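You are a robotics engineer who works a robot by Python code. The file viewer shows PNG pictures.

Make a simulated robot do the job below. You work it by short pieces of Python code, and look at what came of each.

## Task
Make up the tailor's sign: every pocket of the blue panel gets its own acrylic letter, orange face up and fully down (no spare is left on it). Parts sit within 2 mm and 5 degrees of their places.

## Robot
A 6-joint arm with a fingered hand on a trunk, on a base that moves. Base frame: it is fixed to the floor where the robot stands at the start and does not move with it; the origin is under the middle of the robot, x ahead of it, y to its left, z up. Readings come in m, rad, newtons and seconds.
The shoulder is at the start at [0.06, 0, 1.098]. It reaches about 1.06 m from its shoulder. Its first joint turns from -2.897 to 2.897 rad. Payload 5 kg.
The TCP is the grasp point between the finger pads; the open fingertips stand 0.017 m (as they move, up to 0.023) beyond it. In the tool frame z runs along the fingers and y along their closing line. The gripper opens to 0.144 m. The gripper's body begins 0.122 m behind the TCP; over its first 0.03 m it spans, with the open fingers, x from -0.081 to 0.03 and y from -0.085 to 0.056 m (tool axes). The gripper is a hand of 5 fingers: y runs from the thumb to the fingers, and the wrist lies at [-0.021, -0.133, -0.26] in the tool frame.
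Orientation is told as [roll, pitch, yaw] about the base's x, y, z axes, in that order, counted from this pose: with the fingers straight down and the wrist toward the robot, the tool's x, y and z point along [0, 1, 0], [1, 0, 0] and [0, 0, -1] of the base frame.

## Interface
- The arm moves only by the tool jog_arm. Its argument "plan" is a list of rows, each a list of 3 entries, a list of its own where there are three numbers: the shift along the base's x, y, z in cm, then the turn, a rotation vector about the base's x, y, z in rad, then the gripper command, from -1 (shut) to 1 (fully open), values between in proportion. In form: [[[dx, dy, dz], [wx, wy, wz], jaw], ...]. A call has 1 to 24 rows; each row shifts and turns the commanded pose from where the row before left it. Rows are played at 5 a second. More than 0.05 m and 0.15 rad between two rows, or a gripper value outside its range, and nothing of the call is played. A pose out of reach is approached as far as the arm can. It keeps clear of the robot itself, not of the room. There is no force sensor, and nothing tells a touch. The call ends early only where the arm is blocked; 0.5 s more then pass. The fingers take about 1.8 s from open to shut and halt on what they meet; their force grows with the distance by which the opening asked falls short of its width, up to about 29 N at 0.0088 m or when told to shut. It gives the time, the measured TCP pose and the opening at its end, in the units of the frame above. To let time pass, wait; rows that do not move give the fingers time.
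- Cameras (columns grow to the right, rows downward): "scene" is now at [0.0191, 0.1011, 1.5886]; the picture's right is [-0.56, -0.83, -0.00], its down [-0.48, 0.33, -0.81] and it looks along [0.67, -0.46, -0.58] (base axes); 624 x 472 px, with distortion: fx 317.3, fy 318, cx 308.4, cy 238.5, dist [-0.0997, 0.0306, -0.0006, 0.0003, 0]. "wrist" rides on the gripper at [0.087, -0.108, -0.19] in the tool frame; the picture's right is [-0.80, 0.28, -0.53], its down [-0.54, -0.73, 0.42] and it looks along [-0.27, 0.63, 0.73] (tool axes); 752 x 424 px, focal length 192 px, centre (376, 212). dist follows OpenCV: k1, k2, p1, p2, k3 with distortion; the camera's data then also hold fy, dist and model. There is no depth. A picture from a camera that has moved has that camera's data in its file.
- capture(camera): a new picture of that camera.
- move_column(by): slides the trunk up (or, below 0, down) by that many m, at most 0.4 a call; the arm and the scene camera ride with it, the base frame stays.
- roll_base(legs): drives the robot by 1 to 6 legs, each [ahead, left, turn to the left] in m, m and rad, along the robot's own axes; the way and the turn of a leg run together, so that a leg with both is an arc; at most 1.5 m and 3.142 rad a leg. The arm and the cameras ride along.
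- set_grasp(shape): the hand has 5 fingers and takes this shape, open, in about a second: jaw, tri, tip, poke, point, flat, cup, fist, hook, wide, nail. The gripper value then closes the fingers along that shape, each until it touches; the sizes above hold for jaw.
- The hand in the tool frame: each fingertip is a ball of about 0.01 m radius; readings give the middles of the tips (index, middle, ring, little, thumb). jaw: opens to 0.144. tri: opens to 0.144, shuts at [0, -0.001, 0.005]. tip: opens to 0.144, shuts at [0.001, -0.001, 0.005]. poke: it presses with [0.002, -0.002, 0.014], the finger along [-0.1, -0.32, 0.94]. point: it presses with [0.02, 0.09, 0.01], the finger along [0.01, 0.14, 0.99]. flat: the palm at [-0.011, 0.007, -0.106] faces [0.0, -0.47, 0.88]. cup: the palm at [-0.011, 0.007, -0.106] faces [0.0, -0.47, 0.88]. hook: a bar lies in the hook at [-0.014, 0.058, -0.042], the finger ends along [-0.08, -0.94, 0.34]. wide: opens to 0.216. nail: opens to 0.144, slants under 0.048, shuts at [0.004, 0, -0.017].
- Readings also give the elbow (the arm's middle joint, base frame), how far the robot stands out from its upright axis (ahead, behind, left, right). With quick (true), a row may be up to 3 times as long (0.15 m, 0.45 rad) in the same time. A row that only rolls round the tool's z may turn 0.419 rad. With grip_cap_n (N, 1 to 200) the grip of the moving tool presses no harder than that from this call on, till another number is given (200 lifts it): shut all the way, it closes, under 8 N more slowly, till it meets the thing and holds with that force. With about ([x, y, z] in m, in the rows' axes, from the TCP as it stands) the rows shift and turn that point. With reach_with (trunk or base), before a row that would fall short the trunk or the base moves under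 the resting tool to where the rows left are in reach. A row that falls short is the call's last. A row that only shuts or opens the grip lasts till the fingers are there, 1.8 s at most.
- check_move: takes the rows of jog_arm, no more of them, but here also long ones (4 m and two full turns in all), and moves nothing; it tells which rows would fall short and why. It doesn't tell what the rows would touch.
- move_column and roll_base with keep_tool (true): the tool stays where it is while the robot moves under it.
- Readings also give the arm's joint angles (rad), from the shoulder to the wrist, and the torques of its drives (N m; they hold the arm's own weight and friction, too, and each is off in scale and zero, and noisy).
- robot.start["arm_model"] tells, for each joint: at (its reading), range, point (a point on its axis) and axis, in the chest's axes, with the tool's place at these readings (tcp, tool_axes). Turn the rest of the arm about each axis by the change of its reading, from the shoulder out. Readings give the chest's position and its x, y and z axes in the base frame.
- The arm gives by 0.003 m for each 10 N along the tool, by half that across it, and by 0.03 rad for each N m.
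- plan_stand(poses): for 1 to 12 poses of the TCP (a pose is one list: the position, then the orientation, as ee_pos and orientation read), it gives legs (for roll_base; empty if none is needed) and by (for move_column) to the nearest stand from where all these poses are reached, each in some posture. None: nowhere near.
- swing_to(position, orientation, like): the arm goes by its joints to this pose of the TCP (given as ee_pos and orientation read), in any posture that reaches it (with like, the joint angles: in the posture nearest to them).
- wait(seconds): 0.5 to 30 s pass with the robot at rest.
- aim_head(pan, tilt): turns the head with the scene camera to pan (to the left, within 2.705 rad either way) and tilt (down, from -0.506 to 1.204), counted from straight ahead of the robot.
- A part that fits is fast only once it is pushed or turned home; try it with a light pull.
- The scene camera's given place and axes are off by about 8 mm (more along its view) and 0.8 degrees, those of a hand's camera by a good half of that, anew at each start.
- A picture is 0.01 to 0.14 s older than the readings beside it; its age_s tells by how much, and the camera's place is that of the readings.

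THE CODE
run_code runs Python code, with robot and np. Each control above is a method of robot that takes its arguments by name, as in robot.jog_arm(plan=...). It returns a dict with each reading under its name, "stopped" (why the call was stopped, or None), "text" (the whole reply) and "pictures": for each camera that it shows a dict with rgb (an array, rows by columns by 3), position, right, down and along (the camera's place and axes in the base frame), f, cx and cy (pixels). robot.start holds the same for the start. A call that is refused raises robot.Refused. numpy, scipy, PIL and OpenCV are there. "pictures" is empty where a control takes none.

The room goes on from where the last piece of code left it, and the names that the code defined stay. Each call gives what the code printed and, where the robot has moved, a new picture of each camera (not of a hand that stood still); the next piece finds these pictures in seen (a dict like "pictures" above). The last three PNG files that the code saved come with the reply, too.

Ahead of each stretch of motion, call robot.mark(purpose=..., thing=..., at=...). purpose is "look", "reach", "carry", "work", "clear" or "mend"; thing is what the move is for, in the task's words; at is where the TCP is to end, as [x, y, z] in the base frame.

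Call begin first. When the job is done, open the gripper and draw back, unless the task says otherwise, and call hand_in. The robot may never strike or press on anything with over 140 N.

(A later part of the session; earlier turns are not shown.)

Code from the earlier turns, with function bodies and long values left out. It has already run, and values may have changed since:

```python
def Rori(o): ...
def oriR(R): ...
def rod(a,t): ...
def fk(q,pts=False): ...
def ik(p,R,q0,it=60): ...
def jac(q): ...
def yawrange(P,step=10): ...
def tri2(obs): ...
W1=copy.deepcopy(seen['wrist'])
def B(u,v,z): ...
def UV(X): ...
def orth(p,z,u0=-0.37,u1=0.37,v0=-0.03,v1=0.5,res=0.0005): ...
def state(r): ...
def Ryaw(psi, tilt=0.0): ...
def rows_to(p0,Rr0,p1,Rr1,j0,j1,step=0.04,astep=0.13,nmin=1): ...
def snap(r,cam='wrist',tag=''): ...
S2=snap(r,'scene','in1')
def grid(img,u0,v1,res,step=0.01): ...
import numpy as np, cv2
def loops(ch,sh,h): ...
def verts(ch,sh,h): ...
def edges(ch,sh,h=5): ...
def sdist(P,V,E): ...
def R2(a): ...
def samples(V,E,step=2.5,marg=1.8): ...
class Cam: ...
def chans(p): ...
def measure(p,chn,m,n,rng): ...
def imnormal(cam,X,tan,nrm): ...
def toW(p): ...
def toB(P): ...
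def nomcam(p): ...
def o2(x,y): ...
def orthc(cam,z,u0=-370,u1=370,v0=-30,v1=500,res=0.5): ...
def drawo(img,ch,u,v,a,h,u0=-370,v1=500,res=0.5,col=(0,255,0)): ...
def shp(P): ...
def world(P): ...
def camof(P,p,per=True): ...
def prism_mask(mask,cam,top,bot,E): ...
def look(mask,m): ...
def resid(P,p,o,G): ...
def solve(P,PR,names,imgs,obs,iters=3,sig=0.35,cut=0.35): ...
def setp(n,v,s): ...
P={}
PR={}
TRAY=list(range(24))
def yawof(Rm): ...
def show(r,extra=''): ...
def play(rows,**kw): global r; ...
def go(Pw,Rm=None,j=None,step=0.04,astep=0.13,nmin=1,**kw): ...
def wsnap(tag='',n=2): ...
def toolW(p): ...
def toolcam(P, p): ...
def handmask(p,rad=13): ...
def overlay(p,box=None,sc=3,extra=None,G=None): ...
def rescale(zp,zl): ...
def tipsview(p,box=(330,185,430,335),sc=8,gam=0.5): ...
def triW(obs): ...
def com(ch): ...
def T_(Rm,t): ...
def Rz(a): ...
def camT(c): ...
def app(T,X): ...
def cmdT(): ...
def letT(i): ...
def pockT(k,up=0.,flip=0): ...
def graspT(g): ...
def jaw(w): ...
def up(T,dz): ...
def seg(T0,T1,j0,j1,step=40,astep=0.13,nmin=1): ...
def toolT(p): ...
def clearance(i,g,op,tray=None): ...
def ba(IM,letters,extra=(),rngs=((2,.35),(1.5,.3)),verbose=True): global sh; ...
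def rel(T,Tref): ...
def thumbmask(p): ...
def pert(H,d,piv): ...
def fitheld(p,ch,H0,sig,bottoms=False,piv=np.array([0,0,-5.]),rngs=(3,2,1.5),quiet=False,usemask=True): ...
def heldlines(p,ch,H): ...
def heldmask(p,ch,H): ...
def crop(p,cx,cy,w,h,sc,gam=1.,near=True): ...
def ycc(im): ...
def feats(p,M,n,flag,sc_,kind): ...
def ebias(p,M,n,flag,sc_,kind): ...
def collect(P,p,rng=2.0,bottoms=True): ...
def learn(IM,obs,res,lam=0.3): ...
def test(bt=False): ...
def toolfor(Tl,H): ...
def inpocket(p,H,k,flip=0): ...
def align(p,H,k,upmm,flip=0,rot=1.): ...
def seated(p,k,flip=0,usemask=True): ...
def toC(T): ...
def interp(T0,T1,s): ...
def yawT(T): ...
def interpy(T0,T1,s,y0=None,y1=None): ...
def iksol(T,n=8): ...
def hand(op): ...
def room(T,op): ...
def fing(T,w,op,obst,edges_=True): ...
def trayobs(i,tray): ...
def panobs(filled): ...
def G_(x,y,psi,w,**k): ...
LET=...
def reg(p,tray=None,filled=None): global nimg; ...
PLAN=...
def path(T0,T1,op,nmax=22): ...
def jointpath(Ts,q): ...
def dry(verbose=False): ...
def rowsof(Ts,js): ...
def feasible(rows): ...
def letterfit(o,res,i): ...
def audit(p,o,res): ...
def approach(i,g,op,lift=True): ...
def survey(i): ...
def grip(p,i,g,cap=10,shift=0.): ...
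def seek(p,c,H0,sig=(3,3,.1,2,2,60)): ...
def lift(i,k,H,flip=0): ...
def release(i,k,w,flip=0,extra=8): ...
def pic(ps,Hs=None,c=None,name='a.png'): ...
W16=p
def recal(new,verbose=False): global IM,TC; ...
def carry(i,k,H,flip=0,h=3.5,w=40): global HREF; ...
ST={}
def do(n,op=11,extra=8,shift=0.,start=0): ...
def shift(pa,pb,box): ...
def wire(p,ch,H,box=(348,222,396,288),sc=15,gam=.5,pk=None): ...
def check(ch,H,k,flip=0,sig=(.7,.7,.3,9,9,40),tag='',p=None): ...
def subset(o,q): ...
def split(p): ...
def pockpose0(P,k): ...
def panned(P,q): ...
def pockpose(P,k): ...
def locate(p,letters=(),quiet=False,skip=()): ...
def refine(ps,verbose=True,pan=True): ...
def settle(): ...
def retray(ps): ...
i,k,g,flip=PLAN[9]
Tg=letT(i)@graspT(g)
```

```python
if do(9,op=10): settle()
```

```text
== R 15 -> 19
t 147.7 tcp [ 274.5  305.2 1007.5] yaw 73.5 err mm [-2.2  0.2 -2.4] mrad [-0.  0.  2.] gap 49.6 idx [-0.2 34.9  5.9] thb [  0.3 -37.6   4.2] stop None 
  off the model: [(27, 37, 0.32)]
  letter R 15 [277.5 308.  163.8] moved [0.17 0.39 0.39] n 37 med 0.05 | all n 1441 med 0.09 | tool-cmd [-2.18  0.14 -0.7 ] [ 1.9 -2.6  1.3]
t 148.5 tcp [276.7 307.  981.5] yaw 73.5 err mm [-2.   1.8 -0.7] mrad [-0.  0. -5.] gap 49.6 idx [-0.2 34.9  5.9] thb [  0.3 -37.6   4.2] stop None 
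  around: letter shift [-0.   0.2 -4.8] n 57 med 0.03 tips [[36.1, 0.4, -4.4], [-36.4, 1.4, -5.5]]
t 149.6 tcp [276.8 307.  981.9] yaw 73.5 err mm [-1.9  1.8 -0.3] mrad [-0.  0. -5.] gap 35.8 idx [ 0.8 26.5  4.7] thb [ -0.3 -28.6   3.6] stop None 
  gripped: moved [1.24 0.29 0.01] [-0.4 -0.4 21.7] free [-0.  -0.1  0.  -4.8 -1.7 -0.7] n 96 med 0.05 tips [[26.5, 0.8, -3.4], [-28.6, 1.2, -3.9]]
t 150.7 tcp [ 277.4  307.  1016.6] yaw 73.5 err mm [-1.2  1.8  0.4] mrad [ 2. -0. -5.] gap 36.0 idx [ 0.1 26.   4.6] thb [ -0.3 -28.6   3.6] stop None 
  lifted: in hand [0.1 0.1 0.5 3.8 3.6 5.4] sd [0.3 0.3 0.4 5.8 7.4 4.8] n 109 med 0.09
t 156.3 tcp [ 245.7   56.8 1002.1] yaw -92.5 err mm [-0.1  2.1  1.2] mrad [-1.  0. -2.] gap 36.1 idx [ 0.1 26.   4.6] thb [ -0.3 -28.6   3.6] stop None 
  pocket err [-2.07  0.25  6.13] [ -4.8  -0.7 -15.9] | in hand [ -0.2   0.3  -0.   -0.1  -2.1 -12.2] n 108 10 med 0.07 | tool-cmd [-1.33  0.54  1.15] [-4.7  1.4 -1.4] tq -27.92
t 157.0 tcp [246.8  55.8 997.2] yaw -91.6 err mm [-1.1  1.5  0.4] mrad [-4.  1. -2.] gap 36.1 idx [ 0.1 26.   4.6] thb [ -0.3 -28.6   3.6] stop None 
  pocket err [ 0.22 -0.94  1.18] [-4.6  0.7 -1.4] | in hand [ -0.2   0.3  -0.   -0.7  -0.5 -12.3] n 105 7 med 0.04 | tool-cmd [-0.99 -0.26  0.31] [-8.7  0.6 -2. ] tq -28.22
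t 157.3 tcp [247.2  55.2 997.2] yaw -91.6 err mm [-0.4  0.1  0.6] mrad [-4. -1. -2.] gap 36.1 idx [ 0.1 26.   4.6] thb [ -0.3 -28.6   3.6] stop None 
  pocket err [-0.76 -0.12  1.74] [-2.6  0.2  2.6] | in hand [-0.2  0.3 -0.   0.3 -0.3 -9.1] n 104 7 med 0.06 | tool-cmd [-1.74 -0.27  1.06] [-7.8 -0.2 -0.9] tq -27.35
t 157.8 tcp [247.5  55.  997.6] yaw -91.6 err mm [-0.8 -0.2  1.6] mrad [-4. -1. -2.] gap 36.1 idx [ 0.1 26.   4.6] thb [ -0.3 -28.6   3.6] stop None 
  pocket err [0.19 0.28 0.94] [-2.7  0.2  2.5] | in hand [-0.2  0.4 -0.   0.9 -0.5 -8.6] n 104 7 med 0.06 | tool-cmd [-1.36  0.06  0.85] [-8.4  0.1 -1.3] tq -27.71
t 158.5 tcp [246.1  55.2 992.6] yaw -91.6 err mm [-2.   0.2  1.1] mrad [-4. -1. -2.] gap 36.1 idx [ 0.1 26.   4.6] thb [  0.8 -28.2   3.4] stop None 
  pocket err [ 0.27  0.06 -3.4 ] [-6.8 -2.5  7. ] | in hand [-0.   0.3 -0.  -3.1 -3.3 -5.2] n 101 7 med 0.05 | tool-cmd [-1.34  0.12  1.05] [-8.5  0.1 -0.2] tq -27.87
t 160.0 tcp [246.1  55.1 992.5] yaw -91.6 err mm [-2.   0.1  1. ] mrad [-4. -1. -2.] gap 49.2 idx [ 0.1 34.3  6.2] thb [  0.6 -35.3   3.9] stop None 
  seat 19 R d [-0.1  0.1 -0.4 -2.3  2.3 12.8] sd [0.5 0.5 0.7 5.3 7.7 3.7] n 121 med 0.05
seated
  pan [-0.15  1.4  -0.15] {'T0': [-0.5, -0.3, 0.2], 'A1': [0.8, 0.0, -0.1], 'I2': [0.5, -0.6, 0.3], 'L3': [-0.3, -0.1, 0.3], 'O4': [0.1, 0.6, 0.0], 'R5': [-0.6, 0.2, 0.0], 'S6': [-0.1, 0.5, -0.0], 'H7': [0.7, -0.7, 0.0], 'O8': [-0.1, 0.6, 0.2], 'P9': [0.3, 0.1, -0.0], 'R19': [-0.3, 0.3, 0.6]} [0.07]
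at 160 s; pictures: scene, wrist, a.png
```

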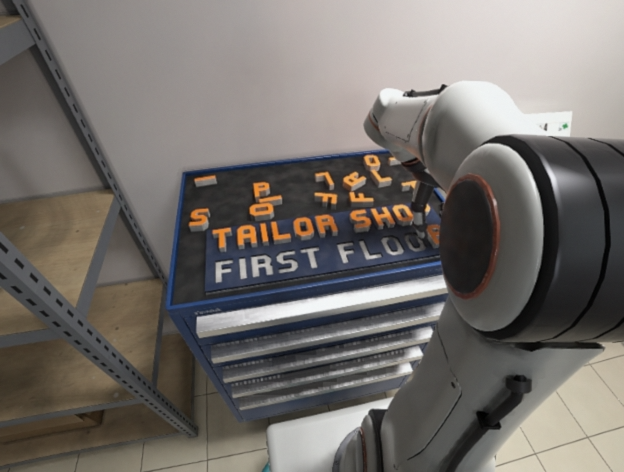

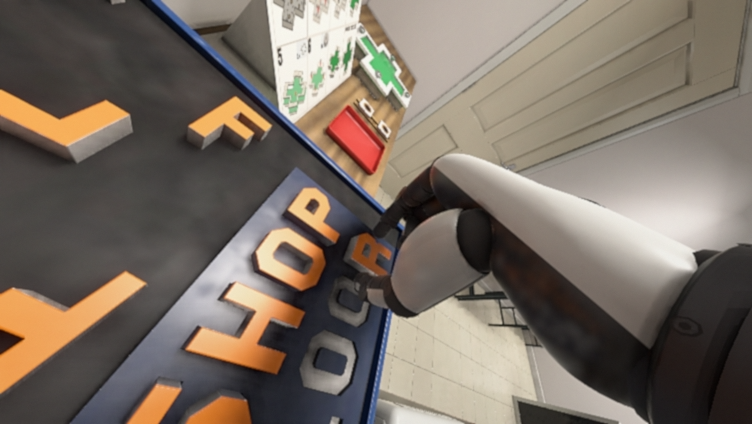

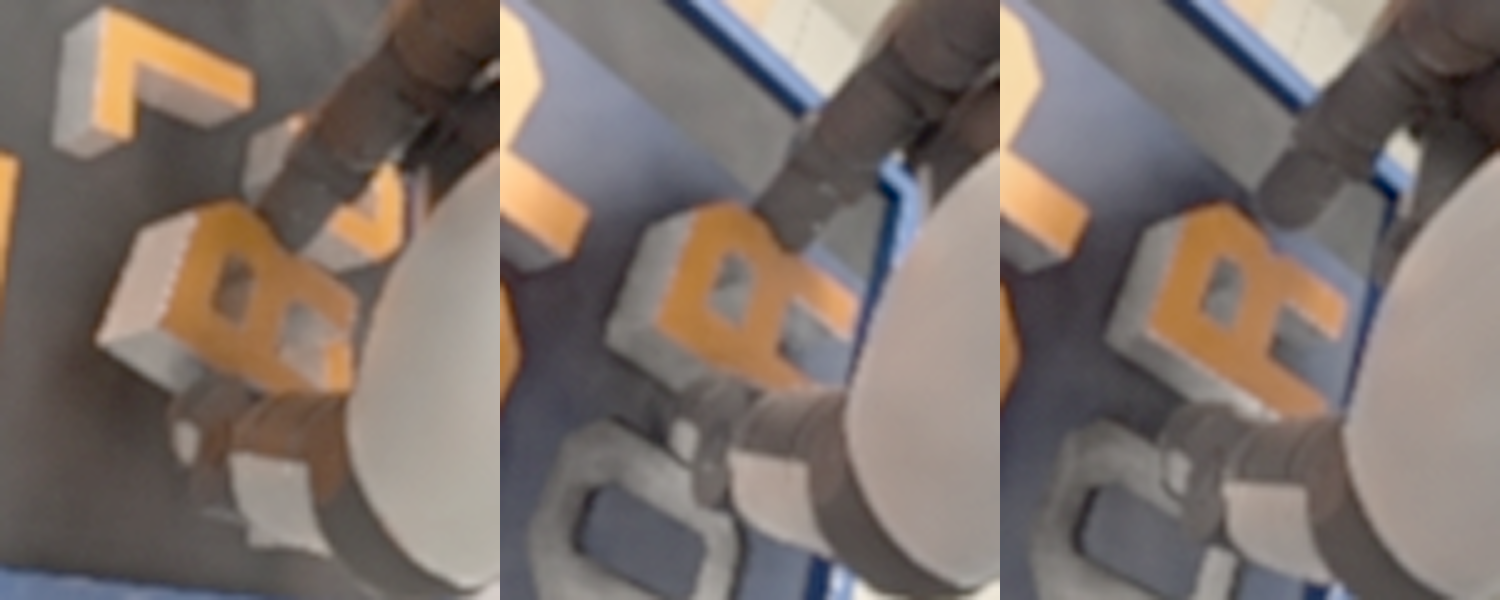

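```python
for pl_ in PLAN[10:]: pl_[2]['d']=5.4
if do(10): settle()
```

```text
== O 6 -> 17
t 162.9 tcp [ 206.7  373.3 1010.5] yaw -97.4 err mm [-1.   0.7  1. ] mrad [-2.  3. -2.] gap 51.1 idx [ 0.4 35.3  5.4] thb [ -0.1 -36.6   3.6] stop None 
  letter O 6 [207.9 373.9  -7.4] moved [-0.11 -0.05 -0.08] n 46 med 0.05 | all n 245 med 0.06 | tool-cmd [-0.69  0.51  0.45] [-3.3  2.3 -1.5]
t 164.0 tcp [207.4 373.7 982.2] yaw -97.4 err mm [-0.8  1.7  0.9] mrad [-2.  3. -1.] gap 51.1 idx [ 0.4 35.3  5.4] thb [ -0.1 -36.6   3.6] stop None 
  around: letter shift [0.  0.2 1.9] n 91 med 0.05 tips [[34.9, 0.8, -4.3], [-37.0, -0.2, -5.5]]
t 165.5 tcp [207.4 373.7 982.1] yaw -97.4 err mm [-0.8  1.7  0.8] mrad [-2.  3. -1.] gap 31.6 idx [-0.6 26.2  6.1] thb [ -0.3 -28.4   3.7] stop None 
  gripped: moved [-1.65 -0.09 -0.02] [ 0.2  0.5 12.2] free [-0.1 -0.  -0.1  6.8 11.5  0.9] n 93 med 0.06 tips [[27.6, -0.1, -5.2], [-27.0, 0.1, -5.5]]
t 166.6 tcp [ 207.6  372.8 1016.2] yaw -97.4 err mm [-0.5  0.7  0.9] mrad [-2.  3. -1.] gap 31.3 idx [-0.6 26.2  6.1] thb [ -0.3 -28.4   3.7] stop None 
  lifted: in hand [-0.1  0.   0.1  6.2 11.6  4.1] sd [0.3 0.1 0.4 9.9 6.3 8.6] n 108 med 0.06
t 169.7 tcp [ 139.7   54.7 1001.4] yaw -92.1 err mm [-1.8  1.5  1.1] mrad [ 0.  1. -7.] gap 31.3 idx [-0.6 26.2  6.1] thb [ -0.3 -28.4   3.7] stop None 
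  pocket err [-1.1   1.74  5.42] [ -2.1  -1.2 -12.2] | in hand [ 0.2  0.3 -0.   0.7 -5.  -8.1] n 86 1 med 0.10 | tool-cmd [-1.3   1.59  0.47] [-2.7  3.8 -4.3] tq -13.05
t 170.3 tcp [142.7  52.2 998.3] yaw -91.2 err mm [0.1 0.8 1.5] mrad [-5.  0. -3.] gap 31.3 idx [-0.6 26.2  6.1] thb [ -0.3 -28.4   3.7] stop None 
  pocket err [ 0.25 -0.2   1.98] [-1.2 -2.5  5.1] | in hand [ 0.2  0.3 -0.   2.1 -5.6 -5.9] n 85 0 med 0.10 | tool-cmd [-1.15  1.41  0.47] [-5.4  1.9 -1.7] tq -13.45
t 171.0 tcp [141.5  52.2 994.4] yaw -91.2 err mm [-1.   0.6  3.1] mrad [-5.  0. -3.] gap 30.8 idx [-0.6 26.2  6.1] thb [ -0.3 -28.4   3.7] stop None 
  pocket err [-0.27 -0.06 -1.96] [ 0.8  0.3 -2.5] | in hand [  0.3   0.4  -0.    3.8  -2.7 -13.5] n 86 0 med 0.08 | tool-cmd [-1.67  1.28  2.1 ] [-5.1  1.8 -1.7] tq -11.66
  on the edge? rigid err [-0.4  -0.22 -1.96]
t 171.7 tcp [142.1  52.1 994.4] yaw -91.2 err mm [-0.9  0.3  2.6] mrad [-5.  1. -3.] gap 30.8 idx [-0.6 26.2  6.1] thb [ -0.3 -28.4   3.7] stop None 
  pocket err [ 0.22  0.43 -2.01] [-0.   1.1 -1.4] | in hand [  0.3   0.4  -0.    3.1  -4.4 -12.7] n 85 0 med 0.08 | tool-cmd [-1.61  1.48  1.52] [-5.2  4.3 -1.3] tq -10.76
  on the edge? rigid err [ 0.12  0.29 -2.04]
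t 172.2 tcp [141.8  52.1 994.4] yaw -91.2 err mm [-1.   0.6  2.9] mrad [-1.  3. -3.] gap 30.8 idx [-0.6 26.2  6.1] thb [  1.1 -28.5   3.8] stop None 
  pocket err [ 0.08  0.37 -2.1 ] [ 0.5  3.9 -5.7] | in hand [  0.4   0.4  -0.    3.1  -1.2 -16.8] n 84 0 med 0.07 | tool-cmd [-1.63  1.82  1.74] [-4.6  4.  -1.5] tq -11.01
  on the edge? rigid err [-0.08  0.22 -2.13]
t 173.1 tcp [141.4  51.1 993.8] yaw -91.2 err mm [-1.5  0.   2.6] mrad [-1.  3. -3.] gap 30.8 idx [-0.6 26.2  6.1] thb [  1.1 -28.5   3.8] stop None 
  pocket err [ 0.15 -0.13 -2.21] [  5.    3.  -21.8] | in hand [  0.3   0.7   0.    7.3  -2.  -33. ] n 84 0 med 0.08 | tool-cmd [-1.66  1.32  1.89] [-4.3  3.8 -1.7] tq -10.13
t 174.6 tcp [141.5  51.2 994.2] yaw -91.1 err mm [-1.4  0.1  3. ] mrad [-3.  4. -2.] gap 51.7 idx [-0.1 33.6  6.3] thb [  1.2 -39.5   4.8] stop None 
  seat 17 O d [ 0.9  0.3 -0.5  0.4 -2.7  3.9] sd [ 0.4  0.1  0.7 12.4  8.4  9.2] n 118 med 0.07
seated
  pan [-0.33  1.43 -0.2 ] {'T0': [-0.5, -0.3, 0.2], 'A1': [0.8, 0.0, -0.1], 'I2': [0.5, -0.6, 0.3], 'L3': [-0.3, -0.1, 0.3], 'O4': [0.1, 0.6, 0.0], 'R5': [-0.6, 0.0, -0.0], 'S6': [0.0, 0.4, -0.0], 'H7': [0.7, -0.7, -0.1], 'O8': [-0.1, 0.5, 0.1], 'P9': [0.3, -0.0, -0.1], 'O17': [0.6, 0.3, 0.1], 'R19': [-0.4, 0.4, 0.6]} [0.05, 0.05]
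at 175 s; pictures: scene, wrist, a.png
```

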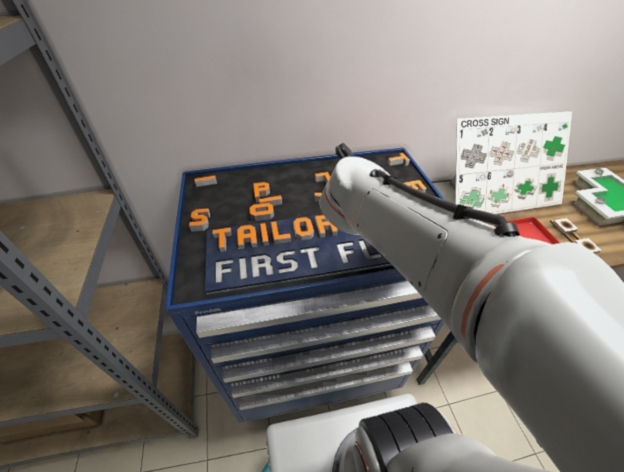

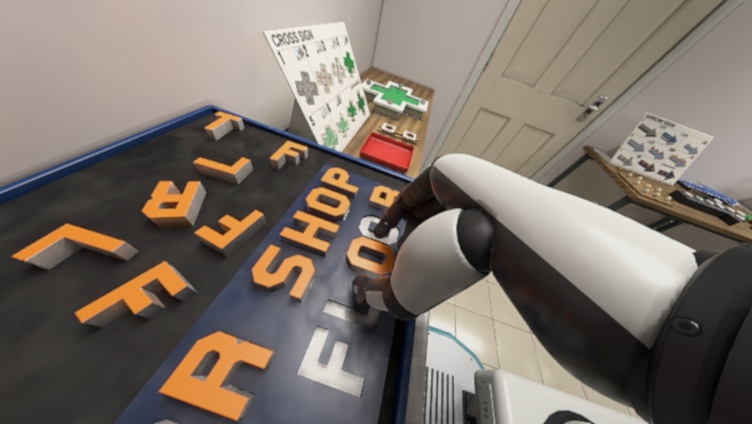

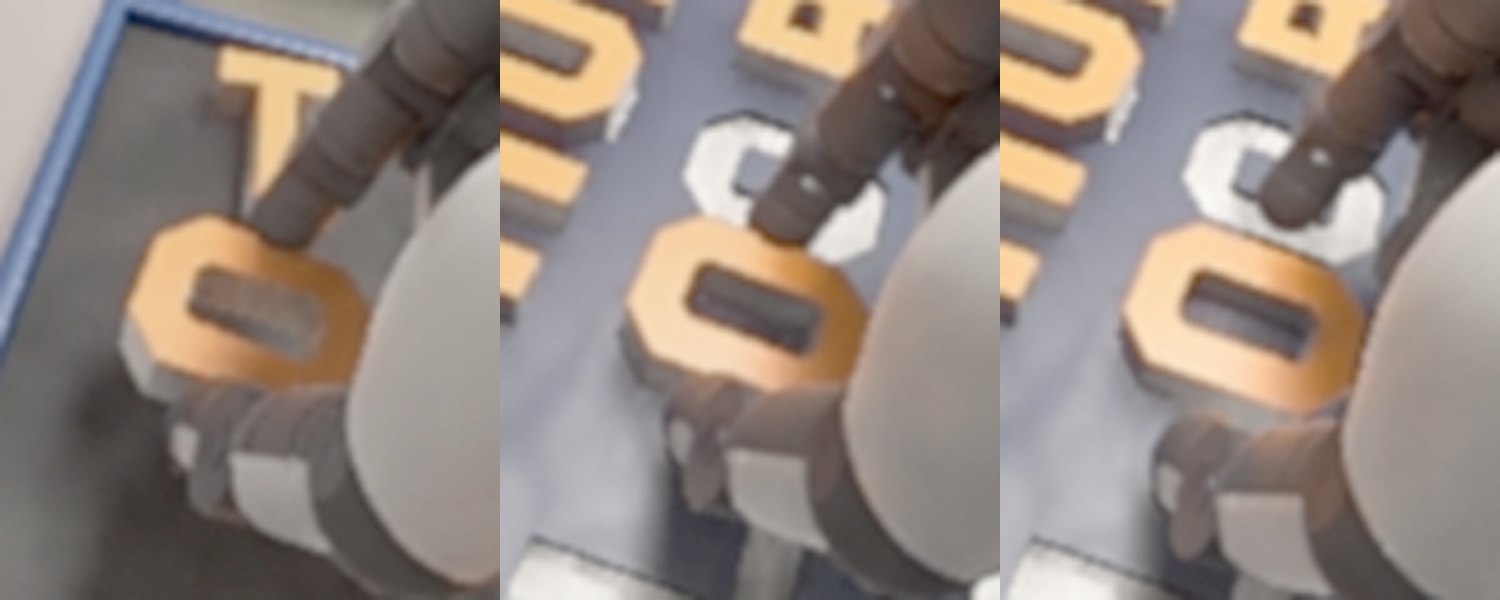

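```python
import inspect
for pl_ in PLAN[11:]: pl_[2]['d']=5.0
def insert(i,k,p,H,e,flip=0,tol=0.3):
    c=LET[i][0];Rp=R2(pockpose(P,k)[2]+flip)
    for it in range(6):
        big=np.abs(e[1][:2]).max()>14 or abs(e[1][2])>6
        if np.abs(e[0][:2]).max()<0.62 and abs(e[1][2])<10 and np.abs(e[1][:2]).max()<22 and (it>0 or (np.abs(e[0][:2]).max()<tol and e[0][2]<4)): break
        T=align(p,H,k,2.2 if it==0 else max(1.0,min(e[0][2]-.6,2.0)),flip,rot=1. if big else 0.)
        T[:2,3]+=(0.25 if it else 0.1)*(Rp@e[0][:2])
        play(rowsof([T],[-1]));p,H,e=check(c,H,k,flip)
    else: return p,H,e,False
    h=min(1.0,e[0][2]);T1=align(p,H,k,h,flip,rot=0.);T1[:2,3]+=0.3*(Rp@e[0][:2]);T2=up(T1,-(h+3.4));Hpre=H
    play(rowsof([T1,T2],[-1]*2));p,H,e=check(c,H,k,flip);tot=np.zeros(2)
    good=lambda e: ((e[0][2]<-2.1 and np.abs(e[0][:2]).max()<1.3) or (e[0][2]<-1.7 and np.abs(e[0][:2]).max()<0.55)) and np.abs(e[1][:2]).max()<30
    for it in range(2):
        if good(e): break
        e2=inpocket(p,Hpre,k,flip)[0];print('  on the edge? rigid err',e2.round(2))
        d=-(Rp@e2[:2]);n=np.linalg.norm(d)
        if n>1.8 or n<0.35 or np.abs(e[1][:2]).max()>40: break
        tot+=d
        if np.abs(tot).max()>2.0: break
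        T=cmdT();T[:2,3]+=d;T[2,3]+=0.4 if it==0 else 0
        play(rowsof([interp(cmdT(),T,.5),T],[-1]*2));p,H,e=check(c,H,k,flip)
    return p,H,e,good(e)
if do(11,extra=4): settle()
```

```text
== O 17 -> 18
t 177.7 tcp [-130.2  226.9 1010.7] yaw -91.1 err mm [-0.8  2.2  0.6] mrad [-2.  0. -5.] gap 65.8 idx [ 0.  44.4  5.8] thb [ -0.3 -45.9   3.9] stop None 
  letter O 17 [-129.3  224.5   89.1] moved [ 0.03  0.09 -0.07] n 67 med 0.05 | all n 825 med 0.06 | tool-cmd [-0.61  0.91  0.64] [-3.1  0.9 -5.1]
t 179.4 tcp [-130.5  224.2  980.8] yaw -91.1 err mm [-1.6  0.1 -1. ] mrad [-2.  0. -4.] gap 65.8 idx [ 0.  44.4  5.8] thb [ -0.3 -45.9   3.9] stop None 
  around: letter shift [0.  0.1 2.1] n 115 med 0.04 tips [[-0.9, -44.0, -4.9], [-0.6, 46.3, -5.7]]
t 180.9 tcp [-130.7  224.3  980.9] yaw -91.1 err mm [-1.8  0.2 -0.9] mrad [-2.  0. -4.] gap 51.3 idx [-0.3 34.9  6.6] thb [ -0.5 -36.2   3.6] stop None 
  gripped: moved [-0.24  0.79 -0.  ] [ 0.   0.1 -4.7] free [-0.1 -0.  -0.1  0.9  3.9 -0.1] n 131 med 0.05 tips [[-0.5, -35.2, -5.8], [-0.6, 36.0, -5.0]]
t 182.0 tcp [-131.1  224.6 1016.4] yaw -91.1 err mm [-2.2  0.5  0.6] mrad [-2.  0. -4.] gap 50.9 idx [-0.3 34.9  6.6] thb [ -0.5 -36.2   3.6] stop None 
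  lifted: in hand [  0.1   0.1   0.2 -10.2 -12.9   5.5] sd [0.2 0.2 0.4 7.4 5.5 6.7] n 139 med 0.07
t 185.9 tcp [ 192.6   55.6 1001.2] yaw -1.5 err mm [-0.7  1.6  0.8] mrad [-2. -3. -8.] gap 50.9 idx [-0.3 34.9  6.6] thb [ -0.5 -36.2   3.6] stop None 
  pocket err [1.42 0.16 5.95] [ 9.  11.  -7.4] | in hand [ 0.1  0.2 -0.   7.7  8.  -1.4] n 111 6 med 0.06 | tool-cmd [-1.23  0.11  1.  ] [-1.4 -3.1 -6.1] tq -18.26
t 186.6 tcp [193.8  54.9 997.6] yaw -1.0 err mm [-1.   0.9  1. ] mrad [ 1.  1. -6.] gap 50.9 idx [-0.3 34.9  6.6] thb [ -0.5 -36.2   3.6] stop None 
  pocket err [-0.42 -0.46  2.41] [-5.2 -3.4  1.8] | in hand [ 0.1  0.2 -0.   4.8  7.3 -2.3] n 111 6 med 0.05 | tool-cmd [-0.49  0.62  1.22] [ 1.  -0.3 -3. ] tq -18.43
t 187.3 tcp [194.2  55.1 991.7] yaw -0.9 err mm [-0.3  1.5  0.9] mrad [ 2. -1. -4.] gap 50.9 idx [-0.3 34.9  6.6] thb [ -0.5 -36.2   3.6] stop None 
  pocket err [ 0.04  0.2  -3.33] [-4.7 -3.2  3.3] | in hand [ 0.1  0.3 -0.   4.1  6.3 -0.9] n 111 6 med 0.05 | tool-cmd [-0.67  0.31  1.27] [-0.2 -1.5 -3. ] tq -19.02
t 188.5 tcp [194.3  55.3 991.6] yaw -0.9 err mm [-0.3  1.7  0.8] mrad [ 2. -1. -4.] gap 59.3 idx [ 0.3 40.3  6.5] thb [ -0.8 -42.6   3.9] stop None 
  seat 18 O d [-0.1 -0.4  0.3  5.1  0.6 -5.8] sd [0.3 0.4 0.7 6.9 8.1 6.2] n 129 med 0.06
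seated
  pan [-0.16  1.31 -0.23] {'T0': [-0.5, -0.3, 0.2], 'A1': [0.8, -0.1, -0.1], 'I2': [0.6, -0.8, 0.3], 'L3': [-0.3, -0.2, 0.3], 'O4': [0.1, 0.5, 0.0], 'R5': [-0.6, -0.0, -0.0], 'S6': [-0.0, 0.4, 0.1], 'H7': [0.7, -0.8, 0.2], 'O8': [-0.1, 0.4, 0.1], 'P9': [0.3, -0.0, -0.1], 'O17': [0.8, 0.0, 0.1], 'O18': [0.2, 0.4, -0.2], 'R19': [-0.4, 0.4, 0.6]} [0.04, 0.04]
at 189 s; pictures: scene, wrist, a.png
```

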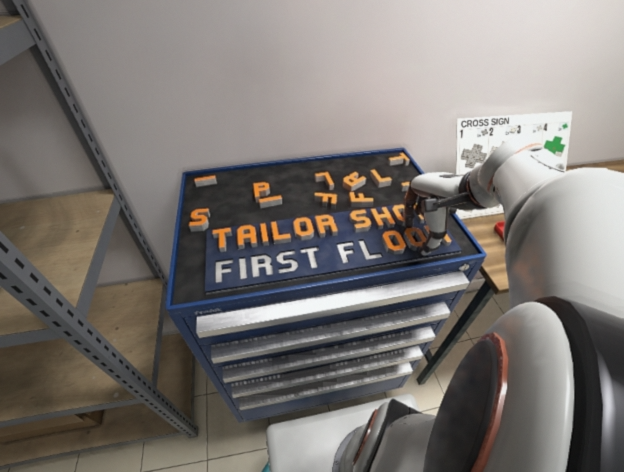

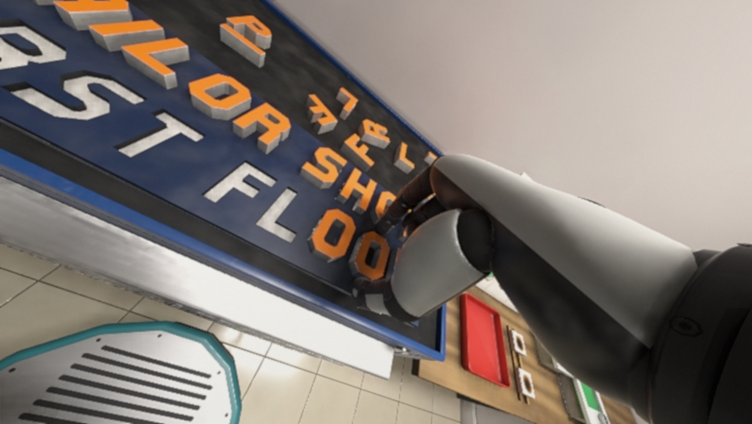

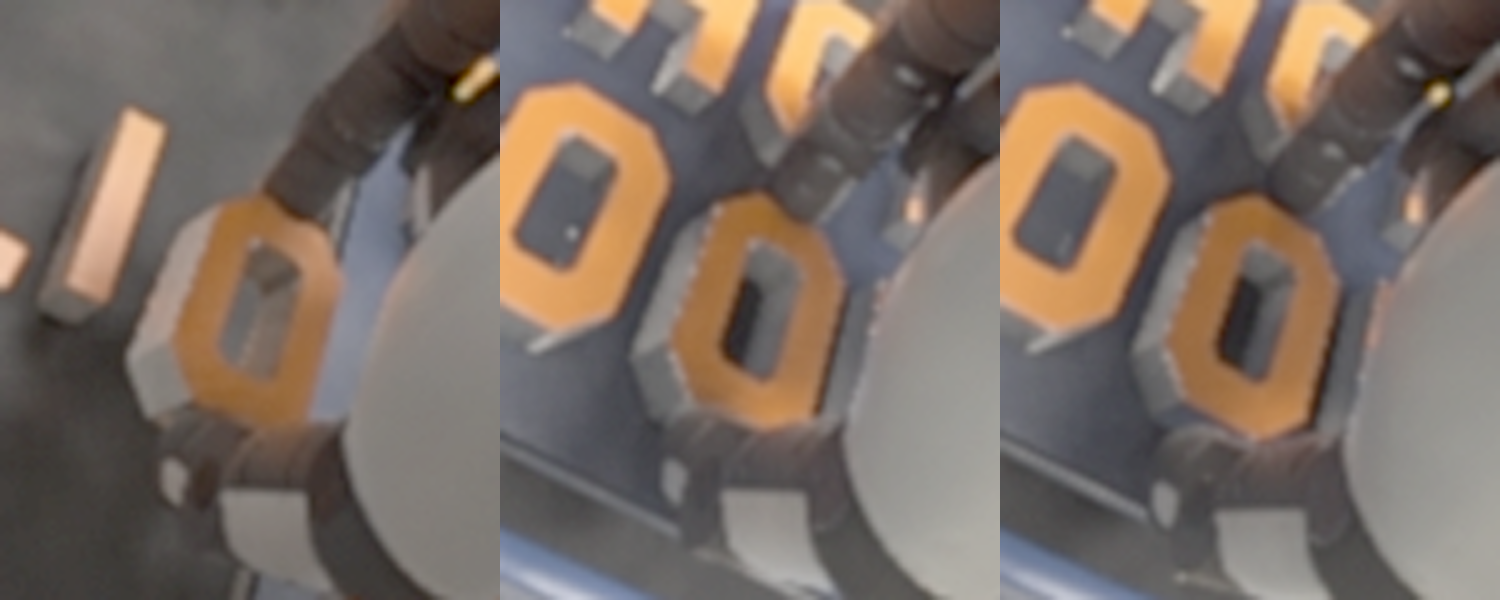

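```python
for n in (12,14,18): PLAN[n][2]['x']=-11.7
if do(12,extra=4): settle()
```

```text
== L 14 -> 16
t 190.6 tcp [ 193.8  300.6 1012.2] yaw 4.2 err mm [-1.8  1.3  2.1] mrad [-11.  -1.  -4.] gap 66.8 idx [-0.7 43.8  5.9] thb [ -0.5 -45.1   4.9] stop None 
  letter L 14 [207.3 300.5   4.6] moved [-0.18  0.11  0.14] n 43 med 0.02 | all n 620 med 0.07 | tool-cmd [-1.58  1.65  0.9 ] [-14.9  -1.7  -2.4]
t 192.4 tcp [195.2 298.9 983.6] yaw 4.6 err mm [-1.5  0.8  1.9] mrad [-3. -1.  1.] gap 66.8 idx [-0.7 43.8  5.9] thb [ -0.5 -45.1   4.9] stop None 
  around: letter shift [-0.  -0.1 -1.5] n 92 med 0.07 tips [[-12.0, 43.5, -3.9], [-11.9, -45.4, -5.2]]
t 193.9 tcp [195.2 298.9 983.5] yaw 4.6 err mm [-1.5  0.8  1.8] mrad [-3. -1.  1.] gap 50.3 idx [ 0.2 35.2  6.2] thb [  0.2 -37.4   4.4] stop None 
  gripped: moved [ 0.04 -0.94 -0.  ] [ 0.  -0.   1.9] free [-0.  -0.  -0.   0.   1.8  0.1] n 110 med 0.05 tips [[-12.8, 35.9, -4.7], [-12.7, -36.8, -4.7]]
t 195.2 tcp [ 196.8  298.6 1016.5] yaw 4.6 err mm [0.1 0.5 0.8] mrad [-3. -1.  1.] gap 50.2 idx [ 0.2 35.2  6.2] thb [  0.2 -37.4   4.4] stop None 
  lifted: in hand [-0.1 -0.  -0.   0.1 33.8 -3.8] sd [ 0.2  0.3  0.5 11.2  7.6  6.3] n 99 med 0.09
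t 197.8 tcp [  76.8   56.9 1003.5] yaw -0.5 err mm [0.5 1.1 2.4] mrad [-3. -3. -4.] gap 50.1 idx [ 0.2 35.2  6.2] thb [  0.2 -37.4   4.4] stop None 
  pocket err [-0.02 -0.15  7.55] [-5.8 -8.5  0.7] | in hand [-0.1 -0.1 -0.1 -3.  -3.8  2.1] n 75 6 med 0.06 | tool-cmd [-0.02  0.08  2.55] [-2.9 -4.7 -1.9] tq -12.38
t 198.3 tcp [ 76.4  56.6 997.5] yaw -0.5 err mm [0.  0.6 1.7] mrad [-1. -5. -5.] gap 50.1 idx [ 0.2 35.2  6.2] thb [  0.2 -37.4   4.4] stop None 
  pocket err [-0.14  0.28  1.55] [-5.7 -9.4  0.9] | in hand [-0.1 -0.1 -0.1 -3.6 -5.   2.6] n 74 6 med 0.06 | tool-cmd [-0.33  0.32  1.91] [-2.2 -4.4 -2.7] tq -13.55
t 199.0 tcp [ 75.1  54.5 992.5] yaw -0.5 err mm [-1.3 -1.3  1.7] mrad [-2. -4. -4.] gap 50.2 idx [ 0.2 35.2  6.2] thb [  0.2 -37.4   4.4] stop None 
  pocket err [-0.92 -1.01 -3.89] [-7.3 -9.   3.6] | in hand [-0.1 -0.2 -0.1 -3.6 -5.   5. ] n 75 6 med 0.05 | tool-cmd [-1.19 -0.68  1.42] [-3.7 -4.  -2.4] tq -13.82
t 200.5 tcp [ 75.3  56.2 992. ] yaw -0.5 err mm [-1.1  0.4  1.2] mrad [-1. -3. -4.] gap 59.6 idx [ 0.4 40.7  5.5] thb [ -0.2 -42.1   4.2] stop None 
  seat 16 L d [-0.3 -0.3 -0.3  2.1 -1.7  7. ] sd [ 0.7  0.8  1.5 13.9 24.5  7.3] n 81 med 0.04
seated
  pan [-0.12  1.35 -0.24] {'T0': [-0.4, -0.4, 0.1], 'A1': [0.8, -0.2, -0.0], 'I2': [0.6, -0.8, 0.3], 'L3': [-0.3, -0.2, 0.3], 'O4': [0.1, 0.4, 0.0], 'R5': [-0.6, 0.1, 0.1], 'S6': [-0.0, 0.3, 0.1], 'H7': [0.7, -0.8, 0.2], 'O8': [-0.1, 0.4, 0.1], 'P9': [0.3, -0.0, -0.1], 'L16': [-0.5, -0.3, 0.3], 'O17': [0.8, 0.0, 0.1], 'O18': [0.2, 0.4, -0.2], 'R19': [-0.3, 0.2, 0.7]} [0.04, 0.04]
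at 201 s; pictures: scene, wrist, a.png
```

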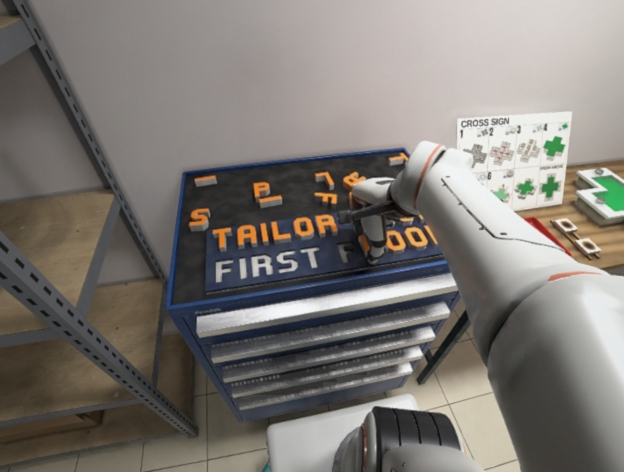

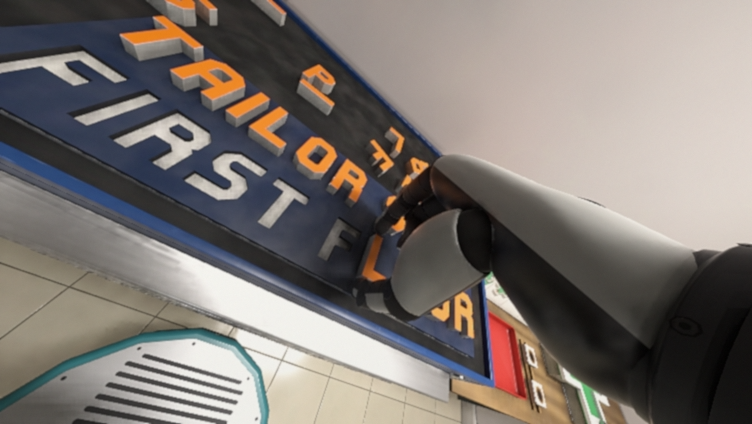

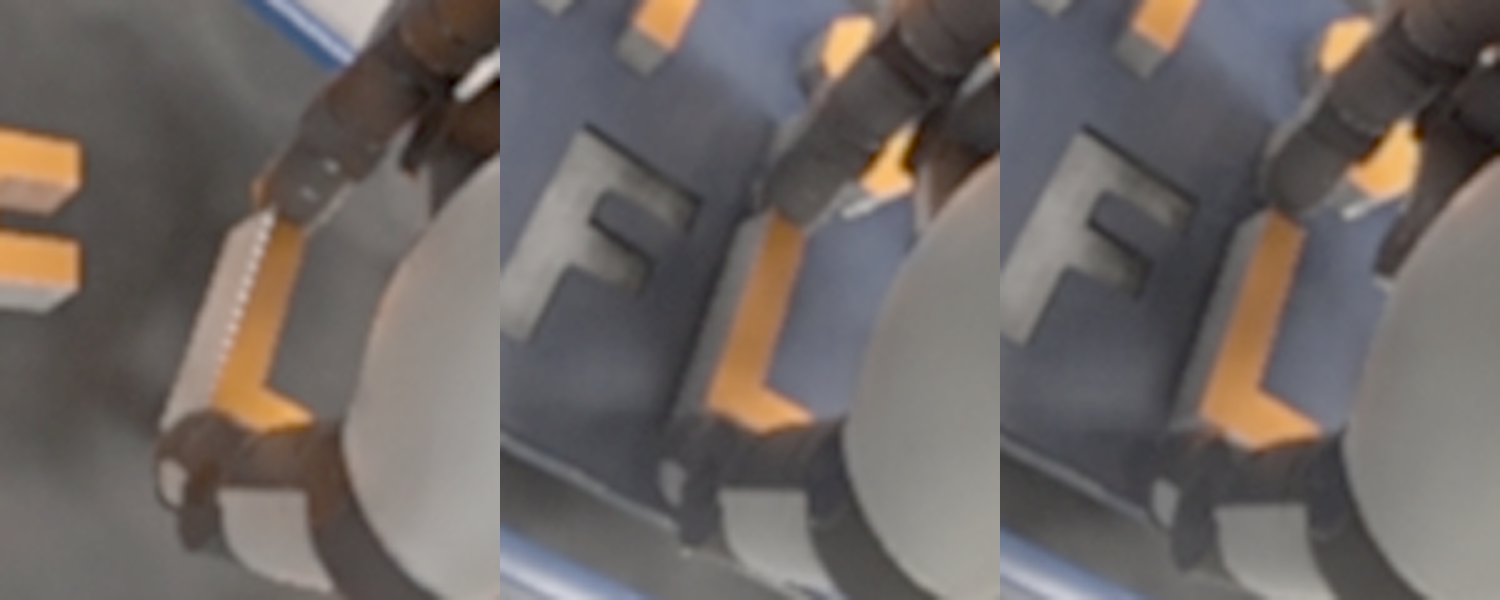

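```python
def lift(i,k,H,flip=0):
    c=LET[i][0];robot.mark(purpose='carry',thing='letter '+c,at=toB(toolfor(pockT(k,-3.5,flip),H)[:3,3]).tolist())
    T=cmdT();play(rowsof([up(T,8),up(T,20),up(T,34)],[-1]*3))
    p=wsnap('lift%d'%i);heldmask(p,c,H);locate(p,quiet=True);Hn,inf=fitheld(p,c,H,[1.2,1.2,.35,12,12,50],False,quiet=True,vert=10)
    _,i2=fitheld(p,c,H,[1.2,1.2,.5,30,30,50],True,quiet=True,vert=17)
    print('  lifted: in hand',inf['d'].round(1),'with lower edges',i2['d'].round(1),'n',inf['n'],'med %.2f'%inf['med'])
    inf['d']=i2['d']*.6
    return p,Hn,inf
if do(13): settle()
```

```text
== R 13 -> 12
t 202.8 tcp [ 124.9  296.5 1010.7] yaw 28.7 err mm [-0.6  0.1  0.6] mrad [-2. -0. -2.] gap 51.6 idx [ 0.2 34.6  5. ] thb [ -0.1 -36.9   4.2] stop None 
  letter R 13 [127.  297.5 118.9] moved [-0.12  0.11  0.1 ] n 48 med 0.04 | all n 1034 med 0.05 | tool-cmd [-0.76 -0.53  0.77] [-3.7 -0.8  0.6]
t 204.5 tcp [125.7 297.4 983. ] yaw 28.6 err mm [-0.3  0.6  1.2] mrad [-1. -0. -5.] gap 51.6 idx [ 0.2 34.6  5. ] thb [ -0.1 -36.9   4.2] stop None 
  around: letter shift [-0.  -0.  -0.3] n 80 med 0.04 tips [[35.2, 2.0, -3.3], [-36.3, 1.9, -5.1]]
t 206.0 tcp [125.7 297.5 982.8] yaw 28.6 err mm [-0.4  0.6  1. ] mrad [-1. -2. -5.] gap 37.1 idx [ 1.1 27.2  4.7] thb [ -0.1 -28.9   3.9] stop None 
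  gripped: moved [ 1.45 -0.18  0.  ] [ 0.3  0.2 21.3] free [-0.1  0.   0.   6.3  5.5  0.7] n 111 med 0.05 tips [[26.6, 2.5, -3.5], [-29.5, 2.7, -5.0]]
t 207.0 tcp [ 125.4  297.1 1017.9] yaw 28.6 err mm [-0.7  0.3  2.1] mrad [-1. -3. -5.] gap 37.4 idx [ 1.1 27.2  4.7] thb [ -0.1 -28.9   3.9] stop None 
  lifted: in hand [ 0.  -0.   0.1  0.   1.4  1.3] with lower edges [-0.1  0.1  0.2  3.9  6.   3.1] n 77 med 0.04
t 211.5 tcp [-147.7   59.9 1002.6] yaw -92.1 err mm [-0.1 -0.3  1.7] mrad [-6. -2.  1.] gap 36.2 idx [ 1.1 27.2  4.7] thb [  0.7 -27.7   3.8] stop None 
  pocket err [-0.34  1.13  6.52] [-5.2 -4.5 -4.7] | in hand [-0.1  0.7 -0.1  1.9 -3.7 -5.8] n 94 4 med 0.10 | tool-cmd [-0.52  0.67  1.63] [-7.  -0.8  1.4] tq -28.63
t 212.1 tcp [-147.2   61.4  998.7] yaw -92.1 err mm [0.2 2.2 2.1] mrad [-6. -2.  1.] gap 36.2 idx [ 1.1 27.2  4.7] thb [  0.7 -27.7   3.8] stop None 
  pocket err [ 0.07 -0.15  2.  ] [-6.6 -2.1 -2.1] | in hand [-0.1  0.6 -0.1  0.7 -0.9 -3.3] n 94 4 med 0.08 | tool-cmd [-0.36  0.46  1.39] [-7.4 -1.1  1.6] tq -28.97
t 212.9 tcp [-147.7   60.1  992. ] yaw -92.2 err mm [-0.3  0.8  0.8] mrad [-5. -3. -1.] gap 36.2 idx [ 1.1 27.2  4.7] thb [  0.7 -27.7   3.8] stop None 
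  pocket err [-0.29 -0.21 -3.24] [-4.1 -2.3 -7.1] | in hand [-0.1  0.6 -0.1  2.3 -0.2 -7.5] n 93 4 med 0.08 | tool-cmd [-0.71  0.28  1.57] [-6.4 -2.   1. ] tq -28.56
t 214.4 tcp [-147.7   60.1  992.1] yaw -92.0 err mm [-0.3  0.8  0.9] mrad [-6. -1.  2.] gap 50.1 idx [-0.1 33.8  4.6] thb [  0.4 -35.4   3.4] stop None 
  seat 12 R d [ 0.2  0.4 -0.3 -0.6  1.3 11.7] sd [0.5 0.4 0.9 8.4 9.  5. ] n 120 med 0.08
seated
  pan [-0.29  1.7  -0.2 ] {'T0': [-0.4, -0.5, 0.1], 'A1': [0.8, -0.3, -0.1], 'I2': [0.6, -0.8, 0.3], 'L3': [-0.2, -0.2, 0.3], 'O4': [0.2, 0.4, 0.0], 'R5': [-0.6, -0.0, 0.1], 'S6': [-0.0, 0.3, -0.0], 'H7': [0.7, -0.9, 0.2], 'O8': [-0.1, 0.4, 0.1], 'P9': [0.3, -0.1, -0.1], 'R12': [0.0, 0.4, 0.5], 'L16': [-0.6, -0.2, 0.3], 'O17': [0.7, 0.1, 0.1], 'O18': [0.2, 0.5, -0.2], 'R19': [-0.3, 0.3, 0.7]} [0.06, 0.06]
at 214 s; pictures: scene, wrist, a.png
```

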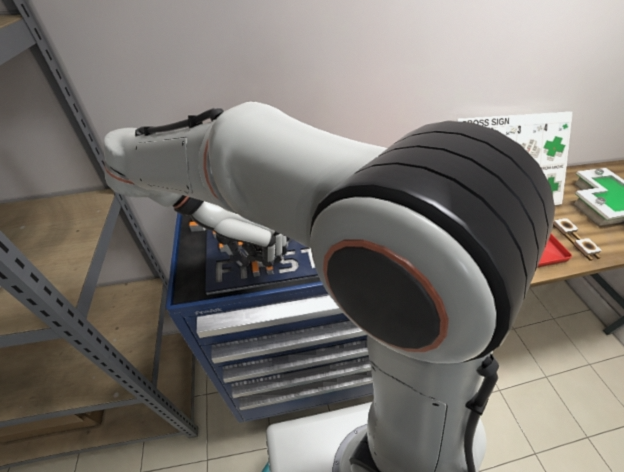

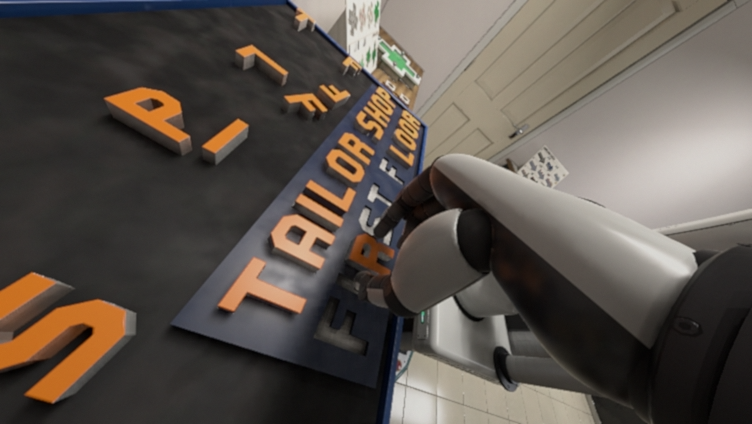

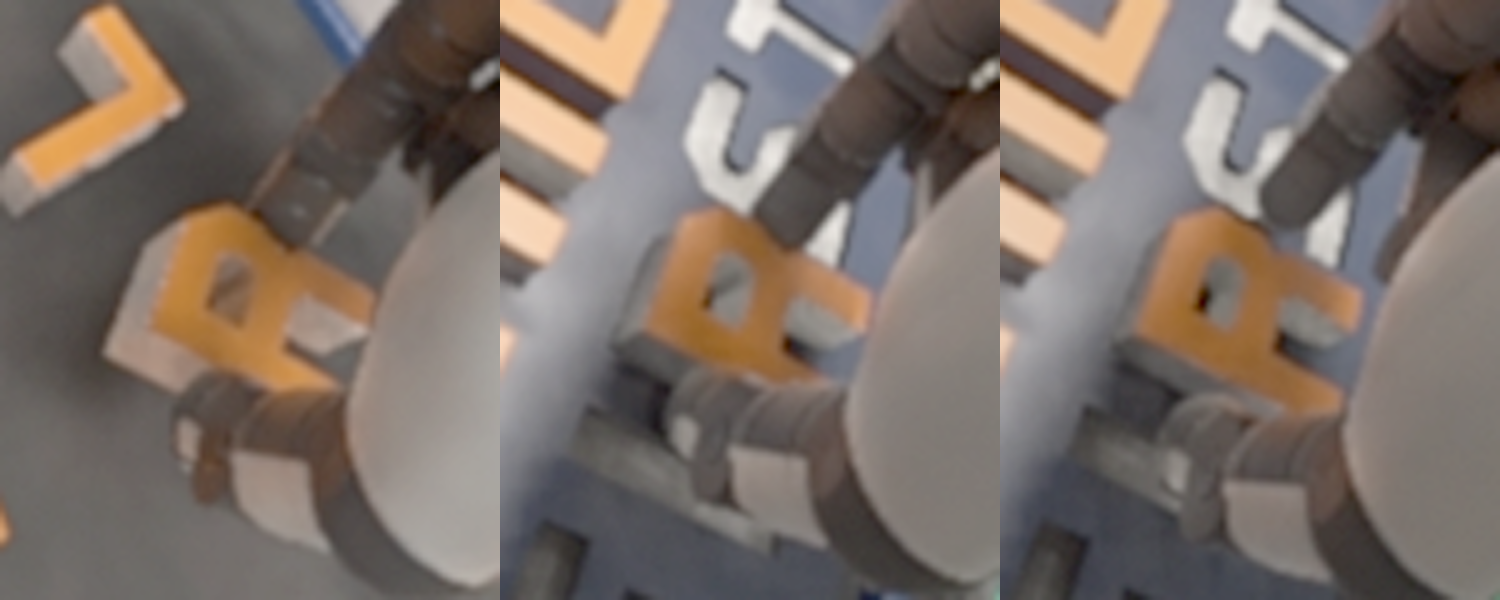

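```python
if do(14,extra=4): settle()
```

```text
== F 20 -> 15
t 216.5 tcp [  36.8  245.1 1012.8] yaw -109.7 err mm [1.  0.1 2.7] mrad [-8.  4.  1.] gap 66.6 idx [ 0.4 44.   4.6] thb [ -0.4 -45.4   4.2] stop None 
  letter F 20 [  31.9  233.7 -109.7] moved [0.01 0.   0.06] n 67 med 0.05 | all n 553 med 0.07 | tool-cmd [ 0.73 -0.75  3.1 ] [-10.3   7.8   0.4]
t 217.5 tcp [ 35.5 244.9 982.7] yaw -109.6 err mm [ 0.3 -0.7  2.1] mrad [-2.  1.  3.] gap 66.6 idx [ 0.4 44.   4.6] thb [ -0.4 -45.4   4.2] stop None 
  around: letter shift [-0.  -0.1 -1. ] n 112 med 0.05 tips [[-12.1, 43.6, -2.4], [-11.0, -45.8, -4.6]]
t 219.0 tcp [ 36.1 244.7 983.4] yaw -109.6 err mm [ 0.8 -1.   2.8] mrad [-2.  1.  3.] gap 53.2 idx [ 0.1 35.4  4.9] thb [ -0.1 -35.7   4.2] stop None 
  gripped: moved [-0.09  0.42  0.  ] [0.2 0.1 5.3] free [ 0.  -0.1  0.1  0.4 -2.9 -2.3] n 150 med 0.05 tips [[-11.7, 34.9, -3.6], [-11.5, -36.2, -4.9]]
t 220.0 tcp [  35.   245.  1017.6] yaw -109.6 err mm [-0.3 -0.6  3. ] mrad [1. 2. 3.] gap 53.2 idx [ 0.1 35.4  4.9] thb [ -0.1 -35.7   4.2] stop None 
  lifted: in hand [-0.1 -0.   0.   6.2  7.1  3.9] with lower edges [-0.2 -0.1  0.1  7.2 20.2  3.2] n 79 med 0.07
t 223.4 tcp [  27.5   55.6 1003.7] yaw -1.1 err mm [ 0.4 -0.2  2.6] mrad [ 1. -2. -4.] gap 52.9 idx [ 0.1 35.4  4.9] thb [ -0.1 -35.7   4.2] stop None 
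  pocket err [-0.05 -0.15  7.17] [-9.4 -2.3 -6.3] | in hand [  0.   -0.1  -0.  -10.2   0.3  -5.2] n 116 16 med 0.05 | tool-cmd [-0.02 -0.11  2.19] [ 0.8 -2.7 -1.7] tq -11.62
t 224.7 tcp [ 27.6  56.2 997.9] yaw -0.7 err mm [0.3 0.5 1.7] mrad [ 3. -8. -4.] gap 52.9 idx [ 0.1 35.4  4.9] thb [ -0.1 -35.7   4.2] stop None 
  pocket err [0.19 0.23 1.7 ] [ 2.1 -5.2  4.4] | in hand [ 0.  -0.1 -0.  -7.3 -0.9 -2.7] n 116 16 med 0.05 | tool-cmd [ 0.06 -0.16  1.62] [-0.1 -6.7 -0.3] tq -12.5
t 225.5 tcp [ 26.6  55.7 992.8] yaw -0.7 err mm [-0.5  0.1  1.7] mrad [ 3. -6. -3.] gap 52.9 idx [ 0.1 35.4  4.9] thb [ -0.1 -35.7   4.2] stop None 
  pocket err [-0.8   0.13 -3.48] [ 2.9 -8.2  2.9] | in hand [ 0.1 -0.2 -0.  -5.4 -4.3 -4.2] n 113 13 med 0.07 | tool-cmd [-0.94  0.07  1.53] [-1.2 -6.2 -0.4] tq -11.74
t 226.8 tcp [ 26.7  55.8 993.2] yaw -0.7 err mm [-0.5  0.3  2.1] mrad [ 3. -8. -4.] gap 59.6 idx [-0.1 40.1  5.7] thb [ -0.1 -40.9   4.2] stop None 
  seat 15 F d [-0.7  0.2  0.6 -3.4  3.4  3.6] sd [ 0.6  0.7  1.1  8.1 10.7  4.7] n 115 med 0.04
seated
  pan [-0.24  1.22 -0.27] {'T0': [-0.5, -0.5, 0.1], 'A1': [0.8, -0.2, -0.0], 'I2': [0.6, -0.8, 0.3], 'L3': [-0.3, -0.2, 0.3], 'O4': [0.1, 0.4, 0.0], 'R5': [-0.6, 0.0, 0.2], 'S6': [-0.0, 0.3, -0.0], 'H7': [0.7, -0.9, 0.2], 'O8': [-0.1, 0.4, 0.1], 'P9': [0.3, -0.1, -0.1], 'R12': [0.0, 0.4, 0.6], 'F15': [-0.4, 0.4, 0.2], 'L16': [-0.6, -0.2, 0.3], 'O17': [0.7, 0.1, 0.1], 'O18': [0.3, 0.4, -0.2], 'R19': [-0.2, 0.2, 0.8]} [0.04, 0.04]
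at 227 s; pictures: scene, wrist, a.png
```

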